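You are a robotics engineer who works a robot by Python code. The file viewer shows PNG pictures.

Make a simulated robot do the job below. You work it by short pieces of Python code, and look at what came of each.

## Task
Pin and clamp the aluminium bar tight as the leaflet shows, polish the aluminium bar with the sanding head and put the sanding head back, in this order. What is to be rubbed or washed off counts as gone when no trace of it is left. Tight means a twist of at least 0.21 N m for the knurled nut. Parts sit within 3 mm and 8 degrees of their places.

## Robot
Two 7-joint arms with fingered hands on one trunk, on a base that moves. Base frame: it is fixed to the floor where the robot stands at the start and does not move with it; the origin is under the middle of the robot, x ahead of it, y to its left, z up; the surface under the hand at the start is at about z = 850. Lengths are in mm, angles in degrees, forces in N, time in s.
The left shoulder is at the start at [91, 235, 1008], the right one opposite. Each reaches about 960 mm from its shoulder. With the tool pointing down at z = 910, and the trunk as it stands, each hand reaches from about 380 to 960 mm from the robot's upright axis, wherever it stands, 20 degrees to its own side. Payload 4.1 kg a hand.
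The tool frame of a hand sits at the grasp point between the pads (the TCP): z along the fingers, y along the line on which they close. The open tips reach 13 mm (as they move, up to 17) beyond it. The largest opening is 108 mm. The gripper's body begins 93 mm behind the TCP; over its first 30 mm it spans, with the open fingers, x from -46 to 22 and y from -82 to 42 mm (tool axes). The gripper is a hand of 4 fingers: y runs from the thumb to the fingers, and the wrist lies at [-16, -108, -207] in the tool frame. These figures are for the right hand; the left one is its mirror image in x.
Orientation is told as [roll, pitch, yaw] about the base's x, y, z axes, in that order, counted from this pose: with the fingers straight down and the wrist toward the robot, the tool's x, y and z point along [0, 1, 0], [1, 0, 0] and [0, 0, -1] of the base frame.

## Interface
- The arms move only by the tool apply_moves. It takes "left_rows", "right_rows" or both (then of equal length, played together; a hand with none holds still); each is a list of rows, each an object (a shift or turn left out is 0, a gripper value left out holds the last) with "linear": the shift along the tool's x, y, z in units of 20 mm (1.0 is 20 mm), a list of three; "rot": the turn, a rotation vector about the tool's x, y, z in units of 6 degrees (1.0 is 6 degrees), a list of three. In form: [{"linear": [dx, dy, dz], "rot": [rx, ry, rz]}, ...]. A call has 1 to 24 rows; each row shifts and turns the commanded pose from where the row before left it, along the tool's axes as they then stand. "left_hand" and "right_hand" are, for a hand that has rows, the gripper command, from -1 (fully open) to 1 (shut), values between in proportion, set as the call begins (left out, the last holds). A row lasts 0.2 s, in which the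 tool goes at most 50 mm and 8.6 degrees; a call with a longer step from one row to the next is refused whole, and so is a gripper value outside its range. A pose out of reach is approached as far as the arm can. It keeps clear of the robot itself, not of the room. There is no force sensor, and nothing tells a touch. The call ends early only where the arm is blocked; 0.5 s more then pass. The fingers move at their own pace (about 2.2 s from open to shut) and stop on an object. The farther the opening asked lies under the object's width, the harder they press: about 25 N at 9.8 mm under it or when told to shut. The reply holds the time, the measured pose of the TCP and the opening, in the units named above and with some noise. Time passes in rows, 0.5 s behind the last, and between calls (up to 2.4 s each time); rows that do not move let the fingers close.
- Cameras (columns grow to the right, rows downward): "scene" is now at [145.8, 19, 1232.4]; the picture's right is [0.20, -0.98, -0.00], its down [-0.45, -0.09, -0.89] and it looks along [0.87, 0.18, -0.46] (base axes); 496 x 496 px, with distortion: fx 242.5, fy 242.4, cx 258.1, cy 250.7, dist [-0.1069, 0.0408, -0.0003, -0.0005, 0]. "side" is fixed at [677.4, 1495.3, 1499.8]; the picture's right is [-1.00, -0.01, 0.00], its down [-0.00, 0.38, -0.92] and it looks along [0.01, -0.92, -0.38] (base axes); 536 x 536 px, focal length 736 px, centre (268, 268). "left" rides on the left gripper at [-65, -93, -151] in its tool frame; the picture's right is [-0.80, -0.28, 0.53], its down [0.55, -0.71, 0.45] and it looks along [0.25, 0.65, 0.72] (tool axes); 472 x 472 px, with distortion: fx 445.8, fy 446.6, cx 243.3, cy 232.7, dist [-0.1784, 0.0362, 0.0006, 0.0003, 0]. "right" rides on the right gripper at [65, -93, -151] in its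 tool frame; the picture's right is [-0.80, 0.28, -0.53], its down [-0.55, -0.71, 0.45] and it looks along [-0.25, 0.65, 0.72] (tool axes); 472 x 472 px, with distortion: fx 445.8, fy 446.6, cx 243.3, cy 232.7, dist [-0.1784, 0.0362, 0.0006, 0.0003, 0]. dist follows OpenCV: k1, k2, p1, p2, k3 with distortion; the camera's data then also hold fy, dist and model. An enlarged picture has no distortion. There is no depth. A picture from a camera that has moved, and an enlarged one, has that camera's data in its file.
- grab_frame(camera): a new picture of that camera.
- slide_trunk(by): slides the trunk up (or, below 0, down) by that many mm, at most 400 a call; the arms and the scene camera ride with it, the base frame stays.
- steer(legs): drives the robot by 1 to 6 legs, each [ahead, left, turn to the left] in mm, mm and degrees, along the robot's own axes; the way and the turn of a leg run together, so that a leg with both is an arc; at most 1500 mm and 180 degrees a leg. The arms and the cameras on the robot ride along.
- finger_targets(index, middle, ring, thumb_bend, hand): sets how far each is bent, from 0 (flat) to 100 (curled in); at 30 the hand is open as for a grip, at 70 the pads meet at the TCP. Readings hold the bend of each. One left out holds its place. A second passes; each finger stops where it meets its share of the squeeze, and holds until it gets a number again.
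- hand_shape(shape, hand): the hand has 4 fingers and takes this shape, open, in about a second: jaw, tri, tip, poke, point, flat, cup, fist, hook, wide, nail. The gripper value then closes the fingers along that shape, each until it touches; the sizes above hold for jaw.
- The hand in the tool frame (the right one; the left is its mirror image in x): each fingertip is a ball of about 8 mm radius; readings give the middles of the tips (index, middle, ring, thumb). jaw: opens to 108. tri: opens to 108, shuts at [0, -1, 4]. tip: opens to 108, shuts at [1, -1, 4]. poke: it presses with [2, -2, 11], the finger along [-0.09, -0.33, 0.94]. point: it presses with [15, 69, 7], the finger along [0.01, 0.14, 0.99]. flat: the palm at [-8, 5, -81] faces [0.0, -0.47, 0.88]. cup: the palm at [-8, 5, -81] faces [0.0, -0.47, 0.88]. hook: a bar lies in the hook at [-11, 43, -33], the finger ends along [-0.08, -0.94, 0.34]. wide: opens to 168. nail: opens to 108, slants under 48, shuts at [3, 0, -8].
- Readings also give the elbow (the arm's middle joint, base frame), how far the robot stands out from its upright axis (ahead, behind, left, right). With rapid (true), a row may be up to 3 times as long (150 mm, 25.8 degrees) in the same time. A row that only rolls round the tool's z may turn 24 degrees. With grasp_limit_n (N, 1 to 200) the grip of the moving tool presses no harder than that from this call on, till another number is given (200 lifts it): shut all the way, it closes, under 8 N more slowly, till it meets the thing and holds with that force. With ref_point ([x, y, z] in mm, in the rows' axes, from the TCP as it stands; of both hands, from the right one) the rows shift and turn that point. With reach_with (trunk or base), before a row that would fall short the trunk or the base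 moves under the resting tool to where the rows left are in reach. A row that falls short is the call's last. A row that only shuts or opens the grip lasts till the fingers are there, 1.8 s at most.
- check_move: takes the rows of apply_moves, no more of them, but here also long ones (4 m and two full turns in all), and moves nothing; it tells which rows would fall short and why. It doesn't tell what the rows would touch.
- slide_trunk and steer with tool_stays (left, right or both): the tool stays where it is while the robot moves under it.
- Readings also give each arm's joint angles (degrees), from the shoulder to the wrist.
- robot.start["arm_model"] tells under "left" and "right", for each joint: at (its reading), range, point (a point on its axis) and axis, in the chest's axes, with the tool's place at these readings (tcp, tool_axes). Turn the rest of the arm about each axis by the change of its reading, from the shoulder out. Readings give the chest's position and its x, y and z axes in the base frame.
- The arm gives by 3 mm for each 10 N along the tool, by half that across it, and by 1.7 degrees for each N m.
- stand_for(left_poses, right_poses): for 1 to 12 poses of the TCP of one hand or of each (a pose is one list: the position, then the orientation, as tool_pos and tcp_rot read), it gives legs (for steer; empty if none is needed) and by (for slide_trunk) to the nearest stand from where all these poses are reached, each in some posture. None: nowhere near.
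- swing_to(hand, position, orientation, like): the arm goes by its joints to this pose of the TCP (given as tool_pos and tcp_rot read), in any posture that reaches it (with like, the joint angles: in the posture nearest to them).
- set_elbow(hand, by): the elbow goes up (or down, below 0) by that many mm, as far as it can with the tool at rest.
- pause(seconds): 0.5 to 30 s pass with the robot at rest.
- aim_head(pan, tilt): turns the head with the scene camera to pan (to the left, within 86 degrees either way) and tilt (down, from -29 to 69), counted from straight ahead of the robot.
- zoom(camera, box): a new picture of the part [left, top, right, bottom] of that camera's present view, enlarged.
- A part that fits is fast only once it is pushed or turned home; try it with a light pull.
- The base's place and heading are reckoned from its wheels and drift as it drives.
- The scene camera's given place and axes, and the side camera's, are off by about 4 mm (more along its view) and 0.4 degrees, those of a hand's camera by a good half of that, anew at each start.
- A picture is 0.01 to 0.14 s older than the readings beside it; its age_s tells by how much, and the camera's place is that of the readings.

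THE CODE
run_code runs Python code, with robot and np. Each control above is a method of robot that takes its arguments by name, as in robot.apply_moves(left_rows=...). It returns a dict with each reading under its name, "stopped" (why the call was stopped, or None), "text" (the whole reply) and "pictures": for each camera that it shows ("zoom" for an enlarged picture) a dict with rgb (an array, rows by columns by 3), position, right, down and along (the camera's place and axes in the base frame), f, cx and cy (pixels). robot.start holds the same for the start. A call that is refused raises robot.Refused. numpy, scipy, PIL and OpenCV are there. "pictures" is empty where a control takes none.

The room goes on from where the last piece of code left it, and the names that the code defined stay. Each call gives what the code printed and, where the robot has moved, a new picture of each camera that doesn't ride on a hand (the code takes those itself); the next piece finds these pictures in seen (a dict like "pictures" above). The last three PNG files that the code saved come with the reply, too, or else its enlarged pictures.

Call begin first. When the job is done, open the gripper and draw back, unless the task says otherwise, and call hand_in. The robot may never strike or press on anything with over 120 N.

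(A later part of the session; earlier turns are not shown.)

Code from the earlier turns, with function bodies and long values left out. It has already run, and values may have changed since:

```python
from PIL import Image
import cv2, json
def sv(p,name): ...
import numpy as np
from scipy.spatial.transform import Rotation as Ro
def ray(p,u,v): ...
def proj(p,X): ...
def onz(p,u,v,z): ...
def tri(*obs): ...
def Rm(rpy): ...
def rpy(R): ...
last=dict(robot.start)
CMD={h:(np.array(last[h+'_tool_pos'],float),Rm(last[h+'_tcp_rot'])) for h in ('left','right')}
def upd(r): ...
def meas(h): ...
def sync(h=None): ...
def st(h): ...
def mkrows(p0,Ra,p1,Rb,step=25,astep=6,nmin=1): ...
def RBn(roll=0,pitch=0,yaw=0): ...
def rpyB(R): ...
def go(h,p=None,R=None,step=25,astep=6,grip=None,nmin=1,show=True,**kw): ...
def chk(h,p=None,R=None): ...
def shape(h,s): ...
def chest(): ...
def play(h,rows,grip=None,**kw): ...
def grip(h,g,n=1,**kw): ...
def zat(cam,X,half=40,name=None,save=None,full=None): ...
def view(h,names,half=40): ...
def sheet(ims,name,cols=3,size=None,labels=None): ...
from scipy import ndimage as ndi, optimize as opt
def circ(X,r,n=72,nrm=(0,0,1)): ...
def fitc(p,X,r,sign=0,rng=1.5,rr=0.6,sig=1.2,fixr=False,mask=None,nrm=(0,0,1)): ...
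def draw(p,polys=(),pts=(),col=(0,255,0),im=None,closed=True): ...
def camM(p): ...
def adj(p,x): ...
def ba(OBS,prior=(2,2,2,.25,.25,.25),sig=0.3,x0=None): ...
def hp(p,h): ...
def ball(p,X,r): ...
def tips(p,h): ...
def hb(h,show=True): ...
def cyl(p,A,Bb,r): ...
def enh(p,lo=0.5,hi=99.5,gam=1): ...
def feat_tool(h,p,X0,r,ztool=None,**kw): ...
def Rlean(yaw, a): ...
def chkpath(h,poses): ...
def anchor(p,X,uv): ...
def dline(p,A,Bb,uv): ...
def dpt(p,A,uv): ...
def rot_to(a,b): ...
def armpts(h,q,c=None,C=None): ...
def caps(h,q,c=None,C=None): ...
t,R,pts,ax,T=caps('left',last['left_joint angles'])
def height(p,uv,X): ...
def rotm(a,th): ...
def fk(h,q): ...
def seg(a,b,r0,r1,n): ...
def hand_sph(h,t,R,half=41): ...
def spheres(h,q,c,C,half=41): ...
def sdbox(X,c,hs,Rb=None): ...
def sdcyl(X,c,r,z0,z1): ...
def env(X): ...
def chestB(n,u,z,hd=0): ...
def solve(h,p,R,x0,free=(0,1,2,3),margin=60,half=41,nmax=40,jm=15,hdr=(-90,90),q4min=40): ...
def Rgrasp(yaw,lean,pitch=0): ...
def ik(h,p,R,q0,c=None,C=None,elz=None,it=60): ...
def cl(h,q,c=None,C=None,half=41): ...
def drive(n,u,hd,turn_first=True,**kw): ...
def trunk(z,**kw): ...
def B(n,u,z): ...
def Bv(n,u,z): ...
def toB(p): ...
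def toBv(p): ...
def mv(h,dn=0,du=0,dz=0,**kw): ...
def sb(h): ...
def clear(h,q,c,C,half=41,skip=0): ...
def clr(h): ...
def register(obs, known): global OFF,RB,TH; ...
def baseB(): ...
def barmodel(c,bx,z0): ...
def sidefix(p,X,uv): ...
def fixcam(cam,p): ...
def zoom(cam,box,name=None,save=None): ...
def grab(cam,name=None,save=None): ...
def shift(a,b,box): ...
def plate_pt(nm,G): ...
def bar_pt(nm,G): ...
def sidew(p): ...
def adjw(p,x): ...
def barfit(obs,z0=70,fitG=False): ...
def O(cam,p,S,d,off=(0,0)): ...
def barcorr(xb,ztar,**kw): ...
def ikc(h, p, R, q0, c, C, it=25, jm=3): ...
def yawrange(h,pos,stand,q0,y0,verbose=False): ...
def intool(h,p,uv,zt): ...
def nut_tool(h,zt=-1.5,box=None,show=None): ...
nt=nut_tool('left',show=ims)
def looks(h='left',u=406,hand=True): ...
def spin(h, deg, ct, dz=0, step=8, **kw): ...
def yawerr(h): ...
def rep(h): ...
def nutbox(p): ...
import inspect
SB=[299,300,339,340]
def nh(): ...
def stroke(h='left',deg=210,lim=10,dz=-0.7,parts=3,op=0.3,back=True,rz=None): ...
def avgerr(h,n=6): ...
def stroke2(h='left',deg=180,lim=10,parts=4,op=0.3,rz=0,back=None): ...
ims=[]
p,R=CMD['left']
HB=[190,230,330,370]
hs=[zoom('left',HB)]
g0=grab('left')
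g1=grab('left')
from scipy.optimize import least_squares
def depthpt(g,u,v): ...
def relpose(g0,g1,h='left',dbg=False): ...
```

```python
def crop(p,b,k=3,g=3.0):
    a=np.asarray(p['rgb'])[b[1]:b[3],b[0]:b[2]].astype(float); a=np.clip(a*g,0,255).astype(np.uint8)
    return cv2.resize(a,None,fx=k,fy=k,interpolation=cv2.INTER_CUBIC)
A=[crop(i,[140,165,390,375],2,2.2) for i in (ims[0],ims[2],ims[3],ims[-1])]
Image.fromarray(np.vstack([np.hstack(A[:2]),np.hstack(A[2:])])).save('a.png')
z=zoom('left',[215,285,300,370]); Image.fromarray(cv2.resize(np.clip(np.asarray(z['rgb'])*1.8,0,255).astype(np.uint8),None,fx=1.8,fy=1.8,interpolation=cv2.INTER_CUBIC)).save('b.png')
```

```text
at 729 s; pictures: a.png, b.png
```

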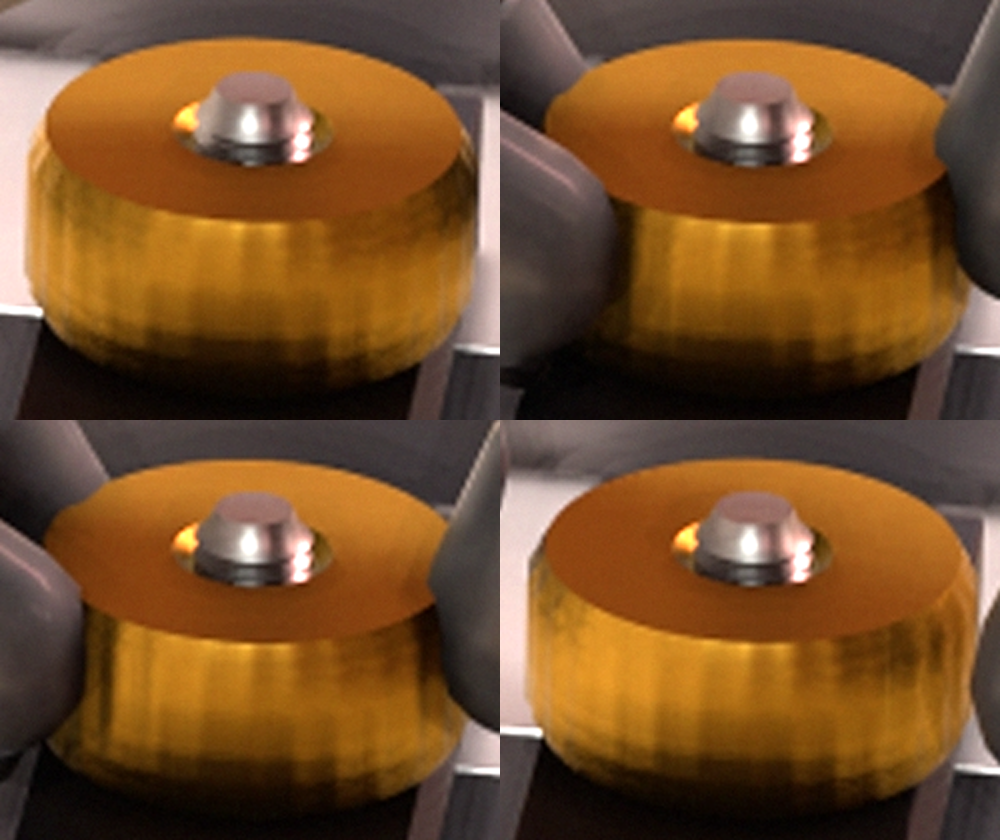

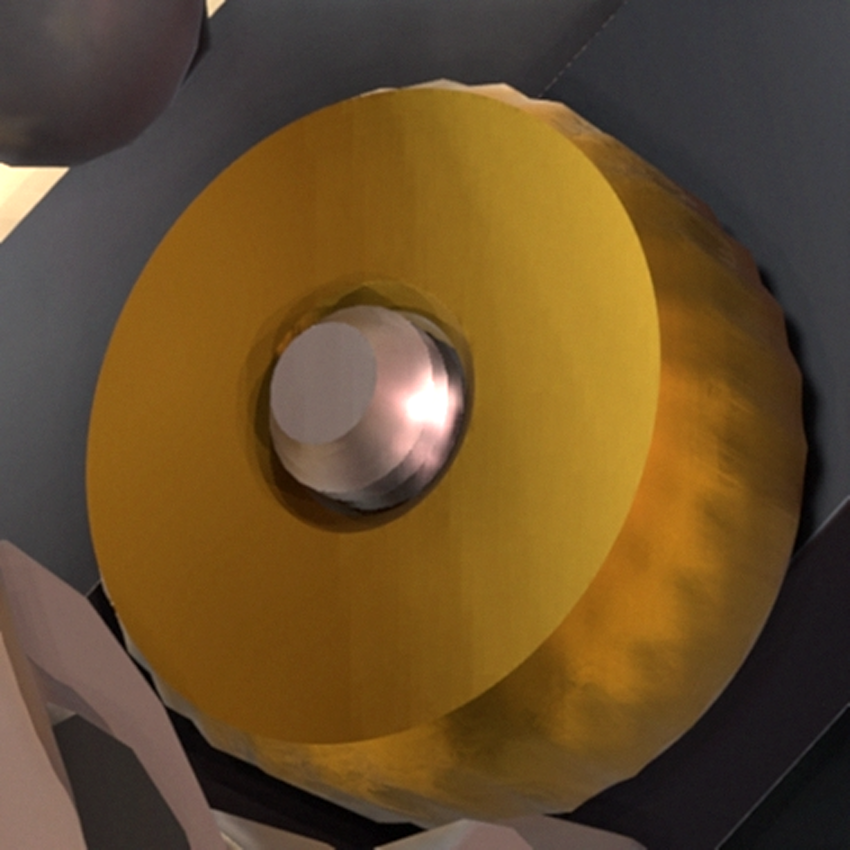

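```python
ims=[]
spin('left',-18,nt,dz=-2.0); rep('left'); ct=nut_tool('left',zt=-2.5); print(ct); print(nh())
p,R=CMD['left']; go('left',p+R@np.array([ct[0]-nt[0],ct[1]-nt[1],0]))
ga=grab('left')
grip('left',1,grasp_limit_n=200); grip('left',1,n=4); rep('left'); print(nh())
gb=grab('left'); relpose(ga,gb)
for k in range(3):
    mv('left',dz=2,show=False); gc=grab('left'); print('pull',2*(k+1)); relpose(gb,gc); nh()
upd(robot.pause(seconds=2)); gc=grab('left'); relpose(gb,gc); rep('left')
mv('left',dz=-6,show=False); gc=grab('left'); relpose(gb,gc); rep('left'); nh()
sheet(ims,'a.png',cols=3,size=330)
```

```text
yaw 0 pos [536.5  405.66 911.8 ] err [ 2.89 -3.91  1.07] rot [-0.2   0.03  0.38] w 40.2 tips [[-8.8, 28.3, 5.0], [9.9, 27.9, 4.0], [2.3, -28.9, 3.2]] q [ 80  49 -96 113  39 -66 100] clr 83
[-1.07 -1.93 -2.5 ]
[155.   377.   185.18 333.43]
left B [536.37 405.84 911.6 ] [-0.1   0.    0.28] err [ 3.09 -3.32  0.87] w 40.2 q [ 80.  49. -96. 113.  39. -66. 100.] el [ 302.  728. 1224.] t 730.2
grip 1 w 21.6 [[-10.4, 15.7, 5.1], [9.7, 16.2, 3.8], [27.3, -6.6, -60.6], [1.7, -23.1, 3.9]] [64.0, 64.0, 96.0, 59.0]
grip 1 w 17.4 [[-9.2, 15.7, 4.8], [10.2, 14.8, 4.1], [26.9, -4.6, -72.0], [1.2, -21.2, 3.3]] [63.0, 65.0, 100.0, 59.0]
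yaw 0 pos [537.   405.14 911.2 ] err [ 3.73 -4.02  0.47] rot [-0.12 -0.08  0.18] w 17.4 tips [[-9.2, 15.7, 4.8], [10.2, 14.8, 4.1], [1.2, -21.2, 3.3]] q [ 80  49 -96 113  39 -66 100] clr 82
[159.   367.   185.55 333.38]
hand turn (deg, base xyz) [ 0.09 -0.05 -0.16] shift [ 0.03 -1.06  0.1 ] sd [0.1  0.19 0.04] n 103 med res 0.246
pull 2
hand turn (deg, base xyz) [-0.28  0.1  -0.07] shift [0.06 0.15 0.14] sd [0.2  0.2  0.08] n 96 med res 0.385
pull 4
hand turn (deg, base xyz) [-0.03  0.1   0.21] shift [-0.06  0.82  0.54] sd [0.04 0.04 0.01] n 109 med res 0.135
pull 6
hand turn (deg, base xyz) [-0.22  0.37  0.19] shift [0.03 0.69 1.4 ] sd [0.26 0.24 0.09] n 95 med res 0.461
hand turn (deg, base xyz) [0.06 0.06 0.14] shift [0.36 0.19 1.55] sd [0.01 0.01 0.01] n 109 med res 0.056
yaw 0 pos [536.86 406.54 912.8 ] err [ 3.58 -2.62 -3.93] rot [-0.   -0.    0.08] w 15.8 tips [[-8.4, 14.8, 4.3], [9.1, 15.6, 4.8], [1.2, -21.2, 3.3]] q [ 80  49 -96 114  39 -66 100] clr 83
hand turn (deg, base xyz) [-0.24 -0.08  0.07] shift [0.09 0.16 0.55] sd [0.24 0.24 0.08] n 98 med res 0.367
yaw 0 pos [536.48 405.25 911.3 ] err [ 3.2  -3.91  0.57] rot [-0.05 -0.3   0.18] w 16.1 tips [[-10.1, 15.4, 5.1], [10.5, 14.8, 4.4], [1.2, -21.2, 3.3]] q [ 80  49 -96 114  39 -66 100] clr 82
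at 738 s; pictures: scene, side, a.png
```

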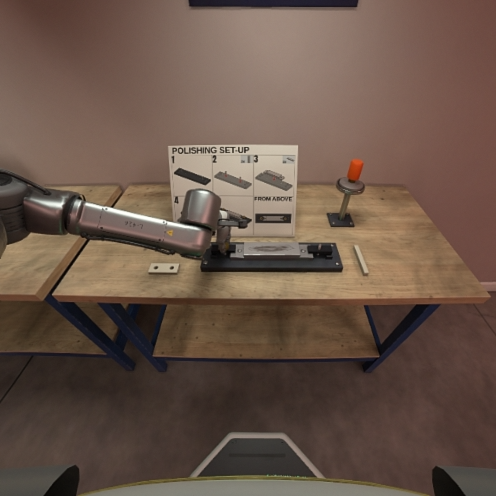

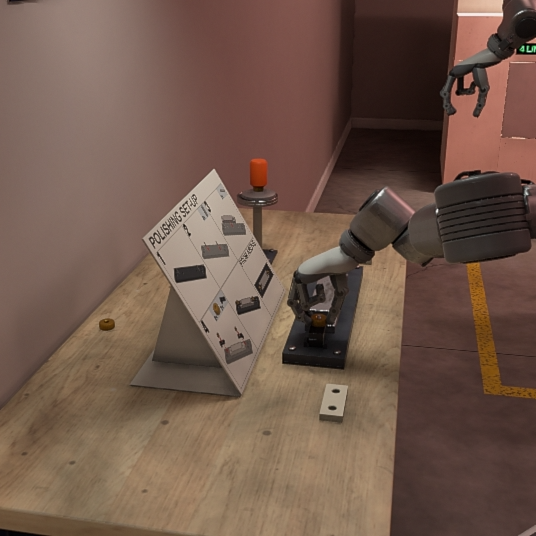

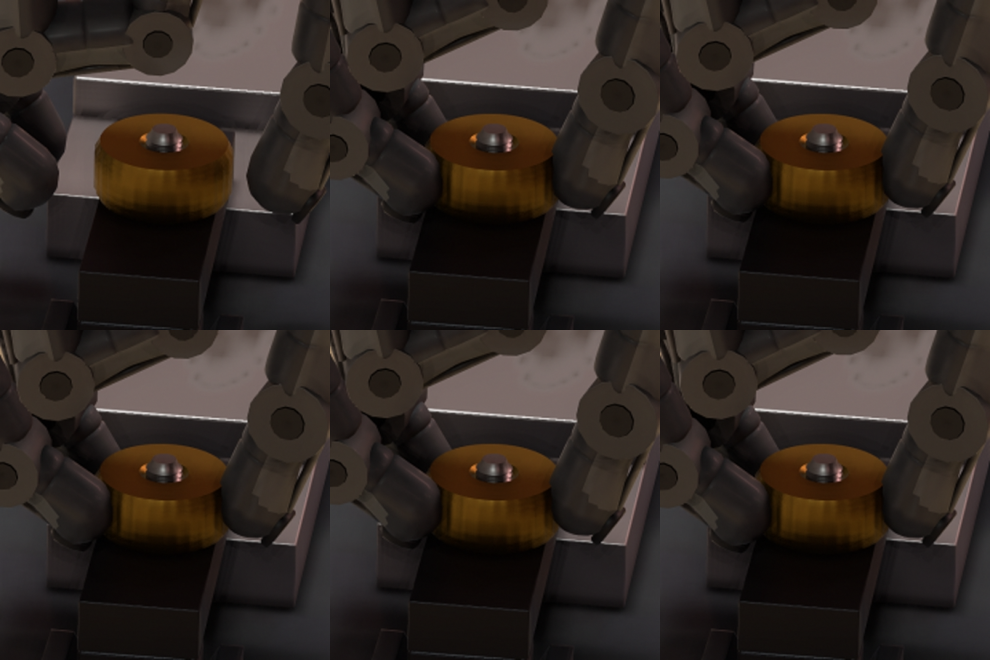

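```python
src=inspect.getsource(relpose).replace("s=least_squares(res,np.zeros(6),loss='soft_l1',f_scale=0.1)","s=least_squares(res,np.zeros(6),diff_step=None,loss='soft_l1',f_scale=1.0,x_scale=1.0,jac=lambda x: np.array([(res(x+1e-3*e)-res(x-1e-3*e))/2e-3 for e in np.eye(6)]).T); s=least_squares(res,s.x,loss='cauchy',f_scale=0.15,jac=lambda x: np.array([(res(x+1e-3*e)-res(x-1e-3*e))/2e-3 for e in np.eye(6)]).T)").replace('maxLevel=2','maxLevel=3')
exec(src)
ims=[]
upd(robot.pause(seconds=0.5)); gp=grab('left'); nh(); tot=0
for k in range(8):
    spin('left',2,nt); upd(robot.pause(seconds=0.5)); g=grab('left'); x=relpose(gp,g); tot+=-x[2]; gp=g; nh()
    print('   cmd',2*(k+1),'true %.2f lag %.2f'%(tot,2*(k+1)-tot),'yawerr',yawerr('left')[2],last['left_fingertips'])
A=[crop(i,[140,165,390,375],1.3,2.2) for i in ims]
Image.fromarray(np.vstack([np.hstack(A[i:i+3]) for i in (0,3,6)])).save('a.png')
```

```text
hand turn (deg, base xyz) [ 0.07 -0.13 -2.15] shift [ 0.11 -1.01  0.18] sd [0.05 0.05 0.03] n 108 med res 0.194
   cmd 2 true 2.15 lag -0.15 yawerr 0.2795633639914008 [[-7.4, 15.7, 4.5], [10.1, 15.0, 5.1], [26.9, -4.6, -72.0], [1.2, -21.2, 3.3]]
hand turn (deg, base xyz) [ 0.1   0.43 -1.94] shift [-0.24 -0.06  0.58] sd [0.08 0.09 0.04] n 108 med res 0.224
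   cmd 4 true 4.09 lag -0.09 yawerr 0.27956393172589994 [[-8.2, 15.5, 5.5], [10.3, 14.7, 3.6], [26.9, -4.6, -72.0], [1.2, -21.2, 3.3]]
hand turn (deg, base xyz) [ 0.07  0.04 -2.06] shift [-0.54 -0.72  1.12] sd [0.11 0.14 0.05] n 116 med res 0.283
   cmd 6 true 6.15 lag -0.15 yawerr 0.2792137304071843 [[-6.0, 15.6, 5.2], [9.6, 17.0, 5.6], [26.9, -4.6, -72.0], [1.2, -21.2, 3.3]]
hand turn (deg, base xyz) [ 0.26  0.49 -1.78] shift [-0.56 -0.38  2.08] sd [0.2  0.24 0.09] n 106 med res 0.429
   cmd 8 true 7.93 lag 0.07 yawerr 0.37930123978880553 [[-6.0, 15.6, 5.2], [9.6, 17.0, 5.6], [26.9, -4.6, -72.0], [1.2, -21.2, 3.3]]
hand turn (deg, base xyz) [ 0.02 -0.22 -1.75] shift [ 0.24  1.85 -0.29] sd [0.16 0.14 0.05] n 115 med res 0.355
   cmd 10 true 9.68 lag 0.32 yawerr 0.6795612425837225 [[-10.5, 13.7, 4.8], [9.8, 13.8, 4.1], [26.9, -4.6, -72.0], [0.2, -20.0, 1.2]]
hand turn (deg, base xyz) [-0.22  0.39 -2.64] shift [-3.25 -8.96  2.67] sd [0.1  0.09 0.04] n 118 med res 0.27
   cmd 12 true 12.32 lag -0.32 yawerr 0.07921459349071519 [[-7.3, 5.5, 3.6], [5.4, 15.7, 5.2], [26.9, -4.6, -72.0], [0.3, -14.0, 2.0]]
STOPPED: stopped (left hand): the arm was blocked; the commanded pose is now the measured one
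hand turn (deg, base xyz) [-0.95  0.56 -3.08] shift [-0.55 -8.09  1.13] sd [0.03 0.04 0.02] n 123 med res 0.161
   cmd 14 true 15.40 lag -1.40 yawerr -1.0191632358441949 [[-4.8, -2.8, 2.1], [4.9, 10.8, 6.4], [26.9, -4.6, -72.0], [-1.4, -9.3, 2.2]]
hand turn (deg, base xyz) [-0.35 -0.42 -2.41] shift [2.16 0.9  0.09] sd [0.11 0.14 0.06] n 115 med res 0.348
   cmd 16 true 17.81 lag -1.81 yawerr -1.3240324734780178 [[-11.3, -2.3, 2.7], [8.0, 10.2, 7.4], [26.9, -4.6, -72.0], [-4.1, 8.1, -4.3]]
at 748 s; pictures: scene, side, a.png
```

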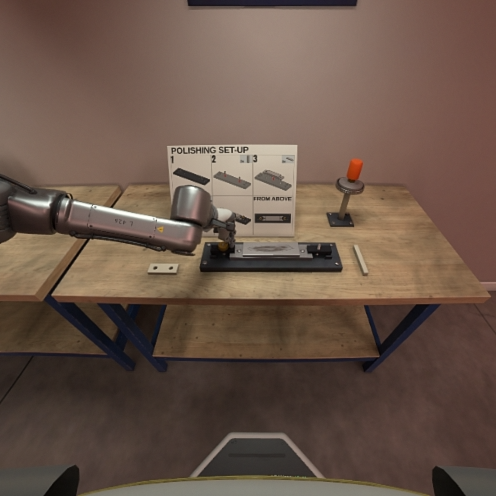

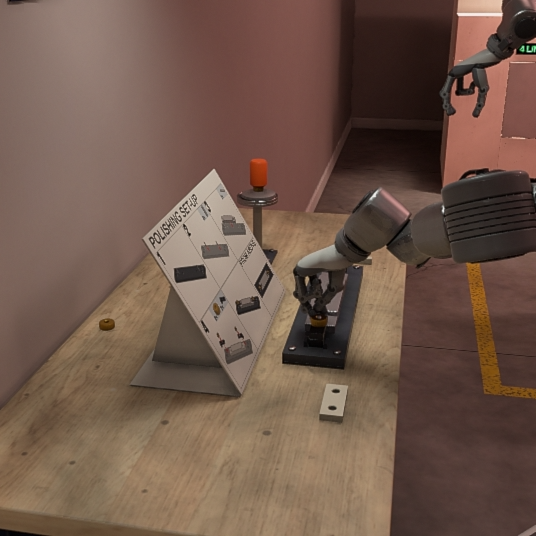

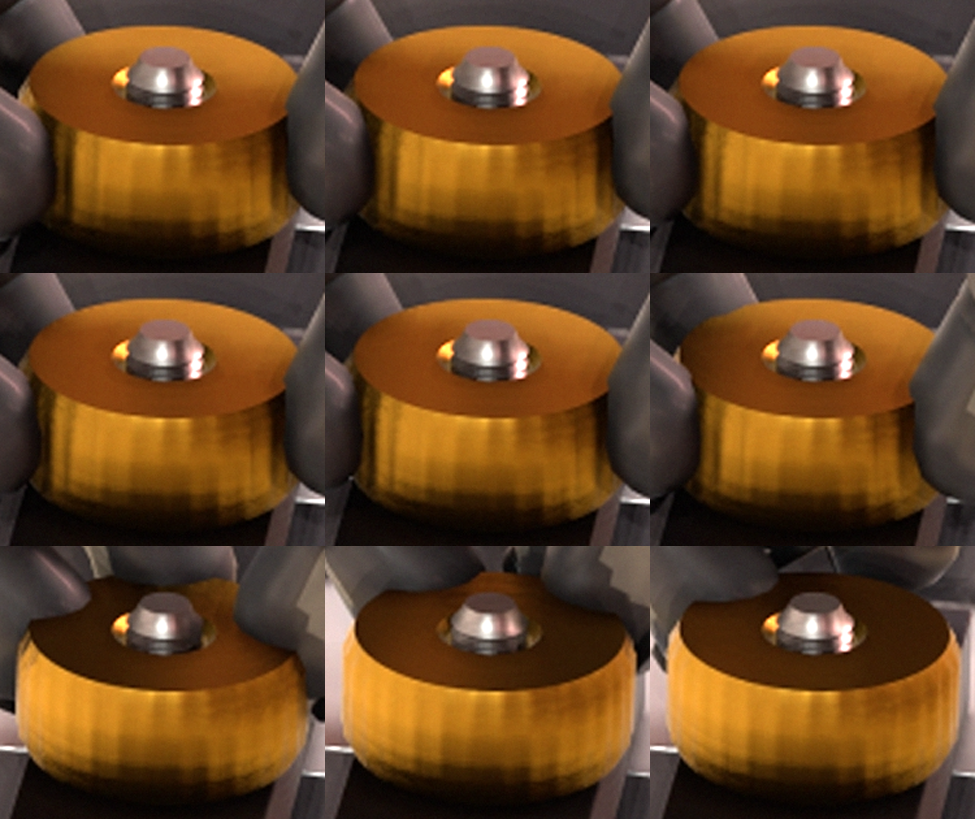

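```python
print(last['text'])
sync('left'); mv('left',dz=25,step=8); grip('left',0.1); rep('left')
ims=[]; print(nh()); ims.append(zat('scene',B(533,406,905),18)); ims.append(grab('left')); ims.append(zoom('side',[285,275,365,375]))
sheet(ims,'a.png',cols=2,size=450)
```

```text
time_s: 748.3
left_tool_pos: [596.1, 282.1, 916.3]
left_tcp_rot: [-1.4, -0.3, -27.5]
left_gripper_width: 0.0
left_shape: tri
left_bend: [71.0, 66.0, 100.0, 77.0]
left_fingertips: [[-11.3, -2.3, 2.7], [8.0, 10.2, 7.4], [26.9, -4.6, -72.0], [-4.1, 8.1, -4.3]]
left_joint angles: [80.1, 52.2, -96.0, 113.5, 39.7, -52.6, 84.2]
left_elbow: [421.8, 672.2, 1224.8]
right_tool_pos: [238.0, -259.0, 1179.4]
right_tcp_rot: [0.2, 0.0, -34.7]
right_gripper_width: 42.5
right_shape: tri
right_bend: [54.0, 54.0, 95.0, 54.0]
right_fingertips: [[9.1, 28.5, 4.8], [-8.5, 28.5, 3.8], [-27.5, -6.7, -60.0], [-2.2, -30.0, 3.1]]
right_joint angles: [128.0, 128.4, -102.5, 120.3, -95.8, 83.5, -140.8]
right_elbow: [-170.9, -278.7, 1278.2]
trunk travel left (down, up): [-714.0, 226.0]
robot x, y, heading: [-64.2, 317.9, -10.4]
stands out: [714.0, 289.0, 511.0, 677.0]
chest position: [-65.0, 311.4, 1208.6]
chest axes: [[0.984, -0.1783, -0.0044], [0.1783, 0.984, 0.0035], [0.0037, -0.0042, 1.0]]
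head pan, tilt: [0.0, 45.1]
left B [530.49 396.15 939.1 ] [ -1.     0.1  -16.52] err [-3.68  6.35 -2.2 ] w 0.0 q [ 82.  54. -95. 115.  43. -54.  83.] el [ 287.  746. 1241.] t 749.6
grip 0.1 w 46.8 [[-9.5, 32.2, 4.9], [9.9, 32.5, 4.8], [26.8, -7.6, -59.2], [3.3, -31.8, 2.9]] [52.0, 52.0, 95.0, 53.0]
yaw -17 pos [531.05 395.84 939.2 ] err [-3.12  6.04 -2.1 ] rot [0.54 0.17 0.8 ] w 46.8 tips [[-9.5, 32.2, 4.9], [9.9, 32.5, 4.8], [3.3, -31.8, 2.9]] q [ 82  54 -95 115  43 -55  83] clr 94
[156.   376.   185.38 333.65]
at 751 s; pictures: scene, side, a.png
```

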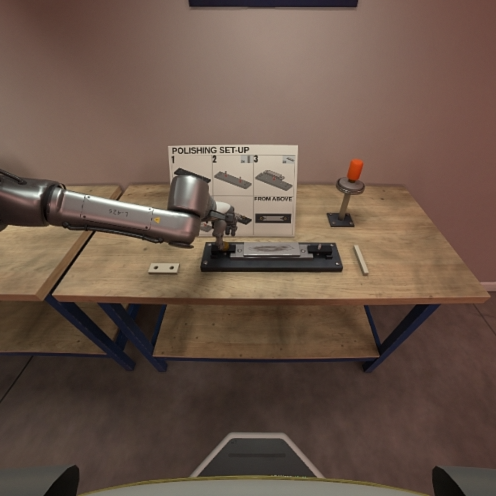

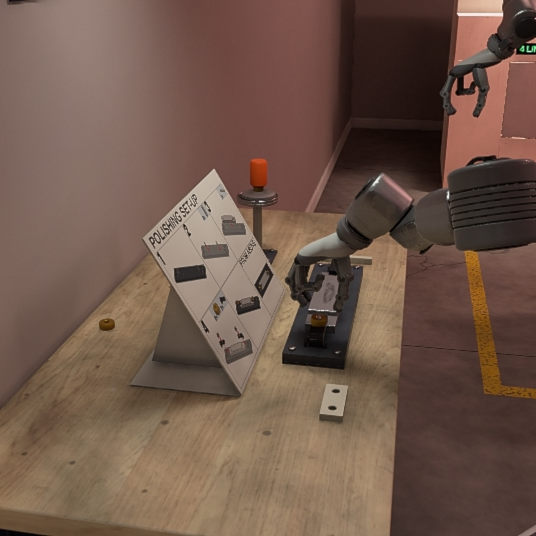

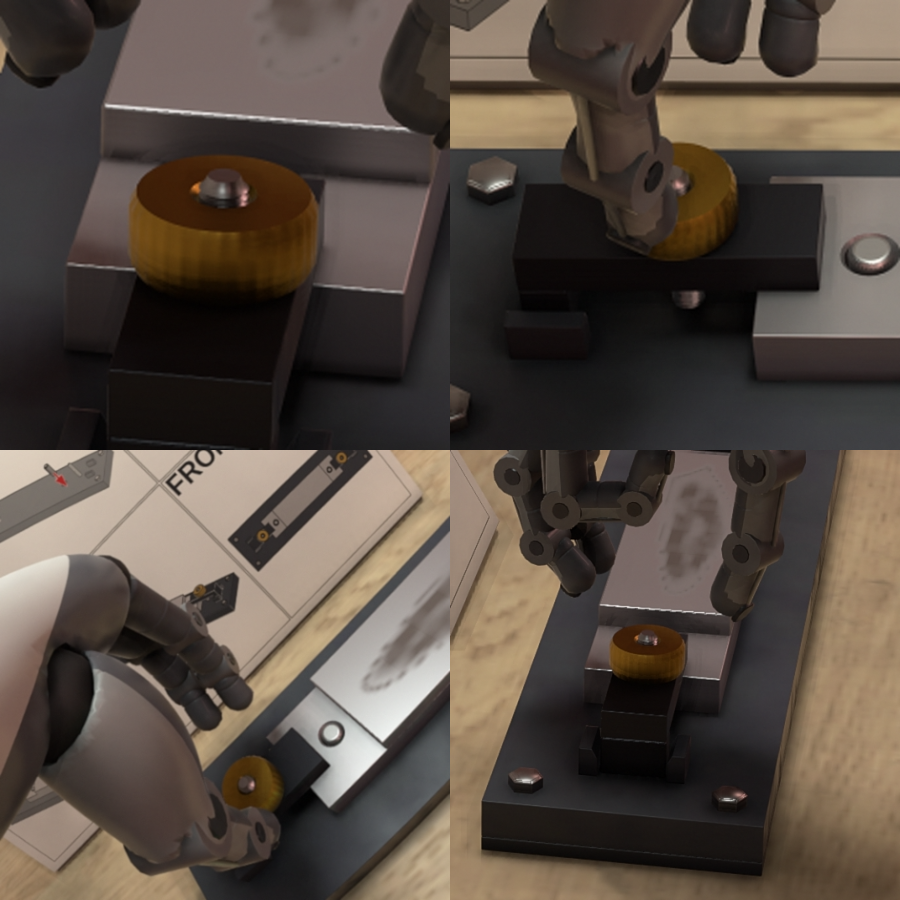

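```python
def band(a,xc,yc,r,e,d0,d1):
    a=np.asarray(a).astype(float)[...,:2].sum(2); ph=np.radians(np.arange(-60,60.01,0.25)); out=[]
    for d in np.linspace(d0,d1,12):
        out.append(ndi.map_coordinates(a,[yc+e*np.cos(ph)+d,xc+r*np.sin(ph)],order=1))
    s=np.log(np.mean(out,0)+5); return np.degrees(ph),ndi.gaussian_filter1d(s,2)-ndi.gaussian_filter1d(s,24)
import matplotlib; matplotlib.use('Agg'); import matplotlib.pyplot as plt
fig,ax=plt.subplots(1,2,figsize=(14,9))
for i,a in enumerate(A):
    ph,s=band(a,(266-140)*1.3,(230-165)*1.3,110.5*1.3,47*1.3,14*1.3,45*1.3)
    ax[0].plot(ph,s-0.12*i)
    w=np.hanning(len(ph)); Ns=np.arange(24,50); Fs=[abs(np.sum(s*w*np.exp(-1j*np.radians(ph)*N))) for N in Ns]; ax[1].plot(Ns,Fs)
    print(i,[ (N,round(-np.degrees(np.angle(np.sum(s*w*np.exp(-1j*np.radians(ph)*N))))/N,2)) for N in (32,36)])
ax[0].grid(); ax[1].grid(); fig.savefig('a.png',dpi=70)
```

```text
Traceback (most recent call last):
  File "code131", line 6, in <module>
    import matplotlib; matplotlib.use('Agg'); import matplotlib.pyplot as plt
    ^^^^^^^^^^^^^^^^^
ModuleNotFoundError: No module named 'matplotlib'
at 751 s; pictures: none, as the robot has not moved
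```

```python
S=[]
for i,a in enumerate(A):
    ph,s=band(a,(266-140)*1.3,(230-165)*1.3,110.5*1.3,47*1.3,14*1.3,45*1.3); S.append(s)
    w=np.hanning(len(ph)); Ns=np.arange(20,60); Fs=np.array([abs(np.sum(s*w*np.exp(-1j*np.radians(ph)*N))) for N in Ns])
    print(i,Ns[np.argmax(Fs)],[ (N,round(-np.degrees(np.angle(np.sum(s*w*np.exp(-1j*np.radians(ph)*N))))/N,2)) for N in (32,36)])
def showb(S,name,k=1500):
    im=np.repeat(np.clip(128+np.array(S)*k,0,255).astype(np.uint8),40,0); Image.fromarray(cv2.resize(im,None,fx=2,fy=1)).save(name)
ph,s=band(ims[0]['rgb'],266,230,110.5,47,14,45); S.append(s)
showb(S,'a.png')
```

```text
0 32 [(32, np.float64(-2.24)), (36, np.float64(4.37))]
1 31 [(32, np.float64(-2.71)), (36, np.float64(4.18))]
2 31 [(32, np.float64(-2.72)), (36, np.float64(4.08))]
3 31 [(32, np.float64(-2.94)), (36, np.float64(3.84))]
4 31 [(32, np.float64(-3.08)), (36, np.float64(3.74))]
5 31 [(32, np.float64(-3.15)), (36, np.float64(2.77))]
6 28 [(32, np.float64(2.48)), (36, np.float64(2.99))]
7 28 [(32, np.float64(1.32)), (36, np.float64(2.32))]
8 28 [(32, np.float64(5.18)), (36, np.float64(-4.19))]
at 751 s; pictures: a.png
```

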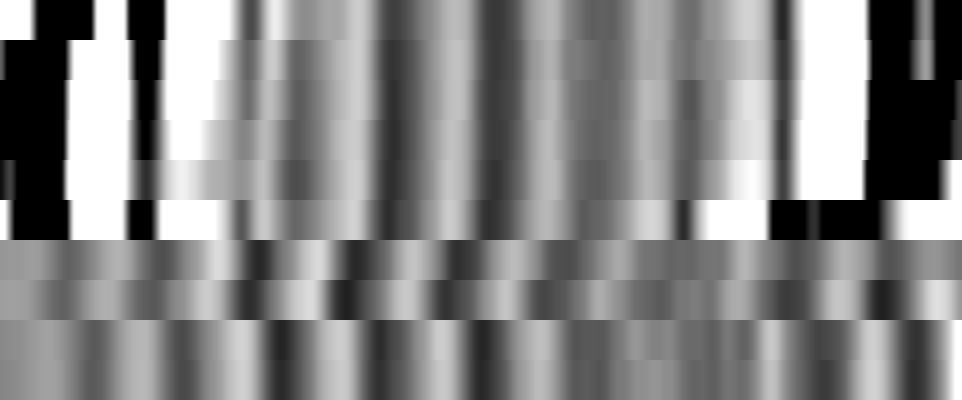

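```python
go('left',B(533.3,409.2,940),RBn(0,0,0)); upd(robot.pause(seconds=1.0))
G=[grab('left')]
for k in range(3):
    upd(robot.pause(seconds=0.5)); G.append(grab('left')); relpose(G[0],G[-1])
for d in (3,3,3,-3,-3,-3):
    spin('left',d,nt); g=grab('left'); upd(robot.pause(seconds=1.0)); g2=grab('left'); print(d, yawerr('left')); relpose(G[-1],g); relpose(G[-1],g2); G.append(g2)
relpose(G[0],G[-1])
```

```text
left B [531.12 415.26 938.8 ] [0.2  0.5  0.98] err [-2.18  6.06 -1.2 ] w 46.5 q [ 82.  52. -94. 117.  44. -69.  98.] el [ 294.  737. 1234.] t 752.0
hand turn (deg, base xyz) [ 0.03 -0.02 -0.  ] shift [-0.03 -0.04  0.07] sd [0.09 0.11 0.06] n 99 med res 0.291
hand turn (deg, base xyz) [-0.01 -0.01 -0.01] shift [ 0.01  0.09 -0.05] sd [0.01 0.01 0.01] n 116 med res 0.053
hand turn (deg, base xyz) [-0.01 -0.01 -0.01] shift [ 0.    0.06 -0.02] sd [0.01 0.02 0.01] n 116 med res 0.079
3 [ 0.29 -0.07  0.78]
hand turn (deg, base xyz) [ 0.2  -0.33 -3.02] shift [ 0.23  0.07 -0.33] sd [0.03 0.06 0.02] n 108 med res 0.181
hand turn (deg, base xyz) [ 0.12 -0.38 -3.06] shift [ 0.24 -0.14 -0.17] sd [0.03 0.07 0.03] n 108 med res 0.196
3 [ 0.48 -0.14  0.88]
hand turn (deg, base xyz) [ 0.1   0.16 -3.08] shift [-0.04 -0.47 -0.14] sd [0.04 0.06 0.03] n 112 med res 0.198
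hand turn (deg, base xyz) [ 0.01  0.09 -3.13] shift [-0.09 -0.16 -0.19] sd [0.09 0.09 0.06] n 112 med res 0.295
3 [ 0.6  -0.1   0.78]
hand turn (deg, base xyz) [ 0.24  0.28 -3.12] shift [-0.11  0.94  0.97] sd [0.06 0.09 0.04] n 106 med res 0.273
hand turn (deg, base xyz) [ 0.3   0.72 -3.11] shift [-0.53  0.84  2.26] sd [0.13 0.28 0.09] n 80 med res 0.389
-3 [0.78 0.19 0.78]
hand turn (deg, base xyz) [ 0.01 -0.05  3.1 ] shift [ 0.01 -1.39  0.13] sd [0.12 0.23 0.09] n 123 med res 0.483
hand turn (deg, base xyz) [ 0.07 -0.01  3.06] shift [-0.2  -1.12  0.21] sd [0.12 0.21 0.08] n 117 med res 0.476
-3 [0.38 0.32 0.78]
hand turn (deg, base xyz) [-0.24  0.15  3.2 ] shift [ 0.35 -0.12 -0.58] sd [0.14 0.18 0.09] n 104 med res 0.443
hand turn (deg, base xyz) [-0.28  0.04  3.02] shift [ 0.27  0.11 -0.79] sd [0.06 0.1  0.04] n 114 med res 0.256
-3 [0.56 0.31 0.78]
hand turn (deg, base xyz) [0.04 0.05 2.76] shift [-0.08 -0.15  0.01] sd [0.04 0.06 0.03] n 108 med res 0.208
hand turn (deg, base xyz) [0.06 0.04 2.98] shift [-0.06  0.2   0.05] sd [0.03 0.06 0.03] n 107 med res 0.184
hand turn (deg, base xyz) [ 0.18 -0.05 -0.17] shift [ 0.22 -0.51 -0.51] sd [0.02 0.03 0.01] n 116 med res 0.112
at 764 s; pictures: scene, side
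```

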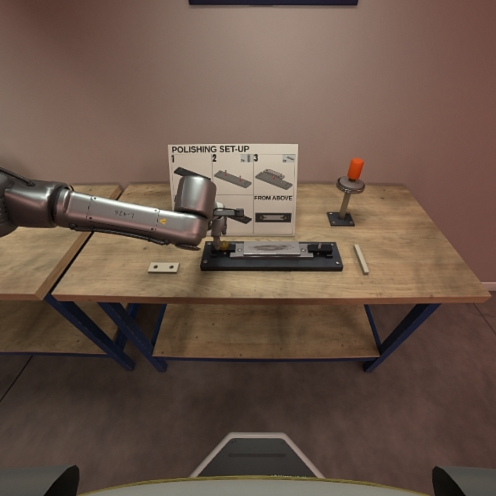

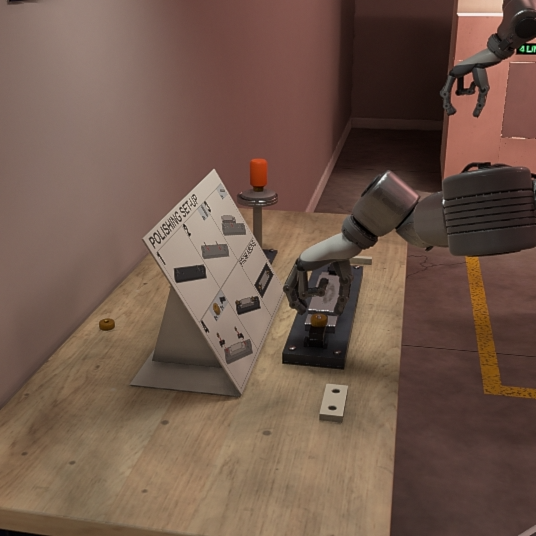

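```python
def nimg(g):
    a=np.log(np.asarray(g['rgb']).astype(np.float32).mean(2)+8); a=cv2.GaussianBlur(a,(0,0),0.9)-cv2.GaussianBlur(a,(0,0),4)
    return np.clip(128+a*350,0,255).astype(np.uint8)
def relpose(g0,g1,h='left',pr=True,guess=None):
    a=nimg(g0); b=nimg(g1); m=np.zeros(a.shape,np.uint8); m[12:-12,12:-12]=255
    poly=np.array([[0,95],[130,85],[245,165],[315,260],[320,400],[255,460],[110,460],[60,410],[0,460]])
    if h=='right': poly[:,0]=486-poly[:,0]
    cv2.fillPoly(m,[poly],0)
    p0=cv2.goodFeaturesToTrack(a,150,0.01,6,mask=m,blockSize=7)
    X=np.array([depthpt(g0,*q) for q in p0[:,0]]); t0,R0=hp(g0,h)
    pg=(proj(g1,X)).astype(np.float32).reshape(-1,1,2)
    p1,st,er=cv2.calcOpticalFlowPyrLK(a,b,p0,pg.copy(),winSize=(17,17),maxLevel=1,criteria=(3,50,0.001),flags=cv2.OPTFLOW_USE_INITIAL_FLOW)
    ok=(st[:,0]==1)&(p1[:,0].min(1)>10)&(p1[:,0].max(1)<462)&(cv2.resize(m,a.shape[::-1])[np.clip(p1[:,0,1].astype(int),0,471),np.clip(p1[:,0,0].astype(int),0,471)]>0); X=X[ok]; p1=p1[ok,0]
    def res(x):
        Q=Ro.from_rotvec(np.radians(x[:3])).as_matrix()
        return (proj(g0,(X-t0-x[3:])@Q+t0)-p1).ravel()
    J=lambda x: np.array([(res(x+1e-3*e)-res(x-1e-3*e))/2e-3 for e in np.eye(6)]).T
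    s=least_squares(res,np.zeros(6),jac=J,loss='soft_l1',f_scale=0.5); s=least_squares(res,s.x,jac=J,loss='cauchy',f_scale=0.15); r=res(s.x)
    if pr: print('turn',np.round(s.x[:3],3),'shift',toBv(s.x[3:]),'n',len(X),'res',np.median(np.abs(r)).round(3))
    return s.x
for i in range(1,4): relpose(G[0],G[i])
for i in range(3,len(G)-1): relpose(G[i],G[i+1])
print()
for i in range(4,len(G)): relpose(G[0],G[i])
print('earlier release'); relpose(g0,g1)
```

```text
turn [-0.01 -0.01 -0.  ] shift [ 0.01  0.06 -0.08] n 93 res 0.015
turn [-0.01 -0.01  0.  ] shift [ 0.    0.07 -0.06] n 92 res 0.013
turn [-0.01 -0.01 -0.  ] shift [ 0.01  0.06 -0.06] n 93 res 0.014
turn [ 0.22  0.06 -3.01] shift [-0.22 -0.18  1.37] n 91 res 0.184
turn [ 0.12  0.29 -3.06] shift [-0.27 -0.26  0.52] n 79 res 0.167
turn [ 0.16  0.21 -3.15] shift [-0.22  0.86  0.69] n 78 res 0.168
turn [ 0.04 -0.11  3.05] shift [ 0.09 -1.09 -0.32] n 90 res 0.2
turn [-0.26 -0.05  3.06] shift [ 0.38 -0.06 -1.07] n 77 res 0.186
turn [ 0.01 -0.23  2.99] shift [ 0.26  0.09 -0.89] n 78 res 0.169

turn [ 0.15 -0.17 -3.06] shift [-0.07 -0.02  0.63] n 83 res 0.16
turn [ 0.4  0.7 -6. ] shift [-0.63 -0.52  2.98] n 78 res 0.333
turn [ 0.72  0.77 -9.16] shift [-1.22  0.34  4.13] n 71 res 0.578
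turn [ 0.36  0.08 -6.2 ] shift [-0.24 -0.63  0.77] n 77 res 0.334
turn [ 0.17  0.14 -3.14] shift [ 0.02 -0.66  0.17] n 82 res 0.159
turn [ 0.18 -0.07 -0.16] shift [ 0.25 -0.5  -0.63] n 89 res 0.036
earlier release
turn [-0.    0.11 -0.14] shift [0.01 0.16 0.12] n 67 res 0.044
at 764 s; pictures: none, as the robot has not moved
```

```python
sync('left'); shape('left','tip'); grip('left',0.2,grasp_limit_n=200); rep('left'); print(last['left_fingertips'])
go('left',B(535.5,405.5,930),RBn(0,0,12)); 
ims=[]; sh=[]
print(nut_tool('left',zt=15,box=[190,230,330,370],show=sh))
nh(); ims.append(zat('scene',B(533,406,915),20)); ims.append(grab('left')); ims+=sh
sheet(ims,'a.png',cols=2,size=450)
```

```text
[[0.1, 61.4, 3.4], [10.2, -4.0, -46.2], [26.8, -7.6, -59.2], [6.9, -60.0, 1.6]] 105.5 [30.0, 90.0, 95.0, 31.0]
grip 0.2 w 43.1 [[0.6, 29.3, 3.6], [10.3, -4.0, -51.2], [26.8, -7.6, -59.2], [1.8, -30.3, 2.5]] [54.0, 93.0, 95.0, 54.0]
yaw 1 pos [531.29 414.88 940.2 ] err [ 0.   0.  -0.1] rot [0. 0. 0.] w 43.1 tips [[0.6, 29.3, 3.6], [10.3, -4.0, -51.2], [1.8, -30.3, 2.5]] q [ 82  52 -93 116  43 -69  97] clr 101
[[0.6, 29.3, 3.6], [10.3, -4.0, -51.2], [26.8, -7.6, -59.2], [1.8, -30.3, 2.5]]
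left B [534.38 405.58 927.4 ] [ 0.    0.   11.98] err [-1.12  0.08 -2.6 ] w 43.1 q [ 81.  47. -93. 114.  44. -77. 108.] el [ 310.  711. 1218.] t 767.4
[-0.06 -0.08 15.  ]
at 767 s; pictures: scene, side, a.png
```

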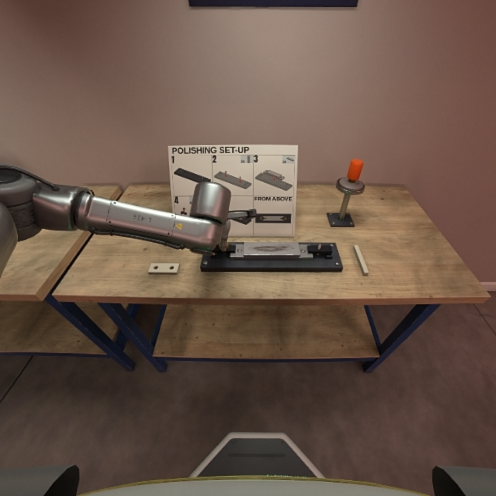

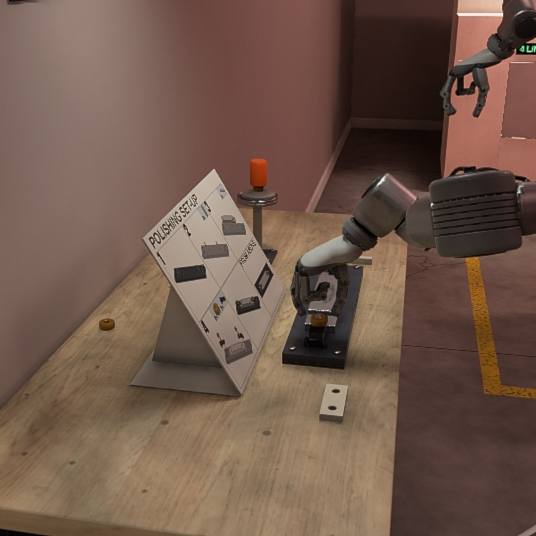

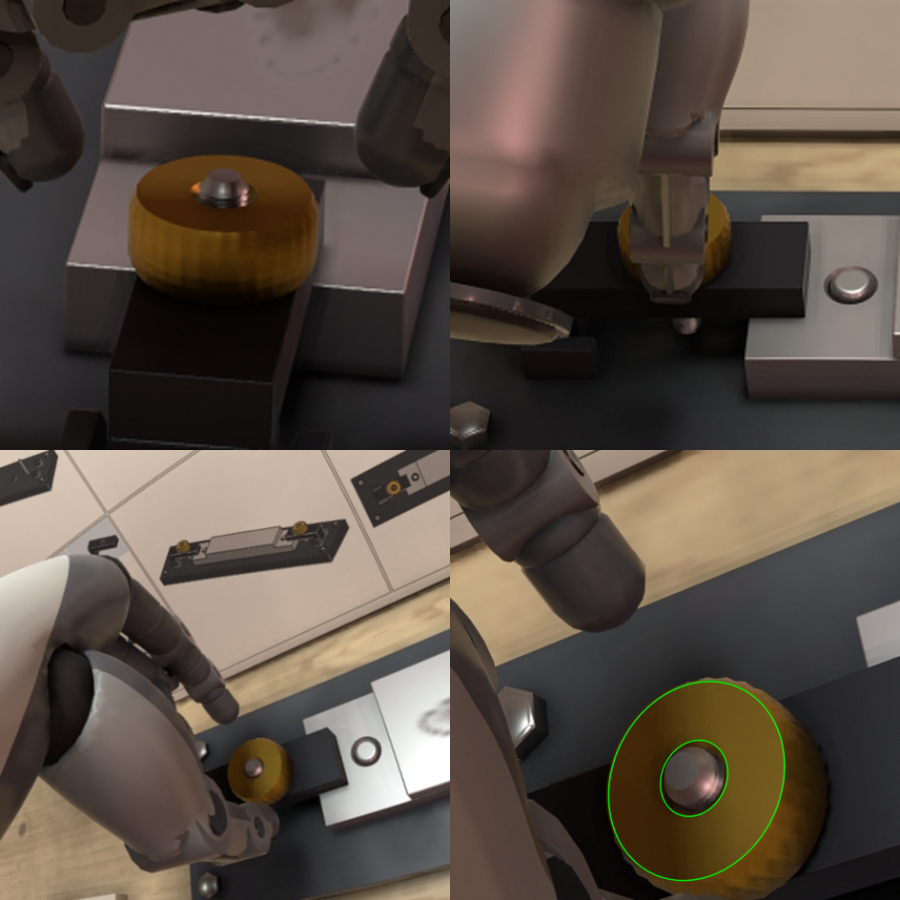

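```python
p,R=CMD['left']; go('left',p+R@np.array([-1.6,0,0])+[0,0,-17],step=6)
ims=[]; hs=[]; ct=nut_tool('left',zt=-4,show=hs); print(ct); nh()
def knurl(z):
    ph,s=band(z['rgb'],266,230,110.5,47,14,45); w=np.exp(-(ph/16)**2)*(np.abs(ph)<30)
    return round(float(-np.degrees(np.angle(np.sum(s*w*np.exp(-1j*np.radians(ph)*30))))/30),2)
print('knurl',knurl(ims[-1]))
ga=grab('left')
grip('left',1,grasp_limit_n=200); grip('left',1,n=4); rep('left'); nh(); print('knurl',knurl(ims[-1])); gb=grab('left'); relpose(ga,gb); hs.append(zoom('left',HB))
e0=toBv(meas('left')[0]-CMD['left'][0])
for k in range(4):
    r=spin('left',5,ct,step=2.5); rep('left'); nh(); print('knurl',knurl(ims[-1])); hs.append(zoom('left',HB))
    if r.get('bad') or np.linalg.norm(toBv(meas('left')[0]-CMD['left'][0])-e0)>3 or last['left_gripper_width']<14: print('drift'); break
gc=grab('left'); grip('left',0.2); upd(robot.pause(seconds=0.5)); gd=grab('left'); relpose(gc,gd); rep('left'); print(nh(),knurl(zoom('side',SB)))
sheet(ims[:6],'a.png',cols=3,size=330); sheet(hs,'b.png',cols=3,size=330)
```

```text
left B [534.6 403.8 910.5] [ 0.1  -0.1  11.88] err [-1.23 -0.14 -2.5 ] w 43.1 q [ 80.  46. -93. 113.  42. -77. 108.] el [ 307.  709. 1207.] t 768.4
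[ 1.6  -0.86 -4.  ]
knurl -5.38
grip 1 w 26.1 [[-4.9, 19.2, 3.9], [10.0, -4.3, -58.2], [27.1, -6.7, -65.6], [0.7, -20.3, 3.4]] [62.0, 97.0, 99.0, 61.0]
grip 1 w 23.7 [[-0.6, 19.3, 4.2], [8.7, -2.0, -64.0], [27.1, -3.4, -70.6], [0.7, -20.3, 3.4]] [62.0, 100.0, 100.0, 61.0]
yaw 12 pos [535.78 400.65 910.4 ] err [-0.05 -3.28 -2.6 ] rot [-0.1  -0.   -0.32] w 23.7 tips [[-0.6, 19.3, 4.2], [8.7, -2.0, -64.0], [0.7, -20.3, 3.4]] q [ 80  46 -93 113  42 -77 108] clr 81
knurl -5.03
turn [-0.12 -0.   -0.15] shift [ 0.25 -2.09 -0.35] n 91 res 0.038
yaw 7 pos [535.1  402.16 911.5 ] err [-0.61 -1.68 -1.5 ] rot [-0.19  0.11  0.28] w 23.6 tips [[-0.6, 19.3, 4.2], [8.7, -2.0, -64.0], [0.7, -20.3, 3.4]] q [ 79  47 -94 114  41 -73 104] clr 82
knurl -5.39
yaw 2 pos [534.2  400.98 910.7 ] err [-1.38 -2.77 -2.3 ] rot [-0.32 -0.16  0.58] w 23.9 tips [[-0.6, 19.3, 4.2], [8.7, -2.0, -64.0], [1.2, -19.2, 3.3]] q [ 79  49 -94 114  40 -70 100] clr 84
knurl -5.95
yaw -3 pos [533.8  399.79 909.4 ] err [-1.63 -3.89 -3.6 ] rot [-0.24 -0.15  0.48] w 23.8 tips [[-1.0, 19.0, 4.3], [8.7, -2.0, -64.0], [1.2, -19.2, 3.3]] q [ 79  50 -94 114  39 -66  96] clr 83
knurl -5.82
yaw -8 pos [532.9  399.73 911.4 ] err [-2.39 -3.89 -1.6 ] rot [-0.16  0.16  0.18] w 22.9 tips [[-2.6, 14.2, 2.3], [8.7, -2.0, -64.0], [0.2, -14.2, 1.8]] q [ 79  51 -94 114  39 -62  91] clr 82
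knurl -5.37
grip 0.2 w 45.1 [[-1.6, 29.4, 3.7], [9.0, -4.0, -52.3], [26.0, -7.7, -60.1], [3.1, -30.3, 3.3]] [54.0, 94.0, 95.0, 54.0]
turn [ 0.21 -0.02 -0.07] shift [ 1.53  5.35 -0.  ] n 70 res 0.028
yaw -8 pos [535.03 404.28 911.  ] err [-0.26  0.66 -2.  ] rot [ 0.1  -0.03  0.18] w 45.0 tips [[-1.6, 29.4, 3.7], [9.2, -4.5, -51.7], [2.1, -30.1, 1.9]] q [ 79  51 -94 114  39 -62  91] clr 80
[155.   376.   185.22 333.43] 5.97
at 777 s; pictures: scene, side, a.png, b.png
```

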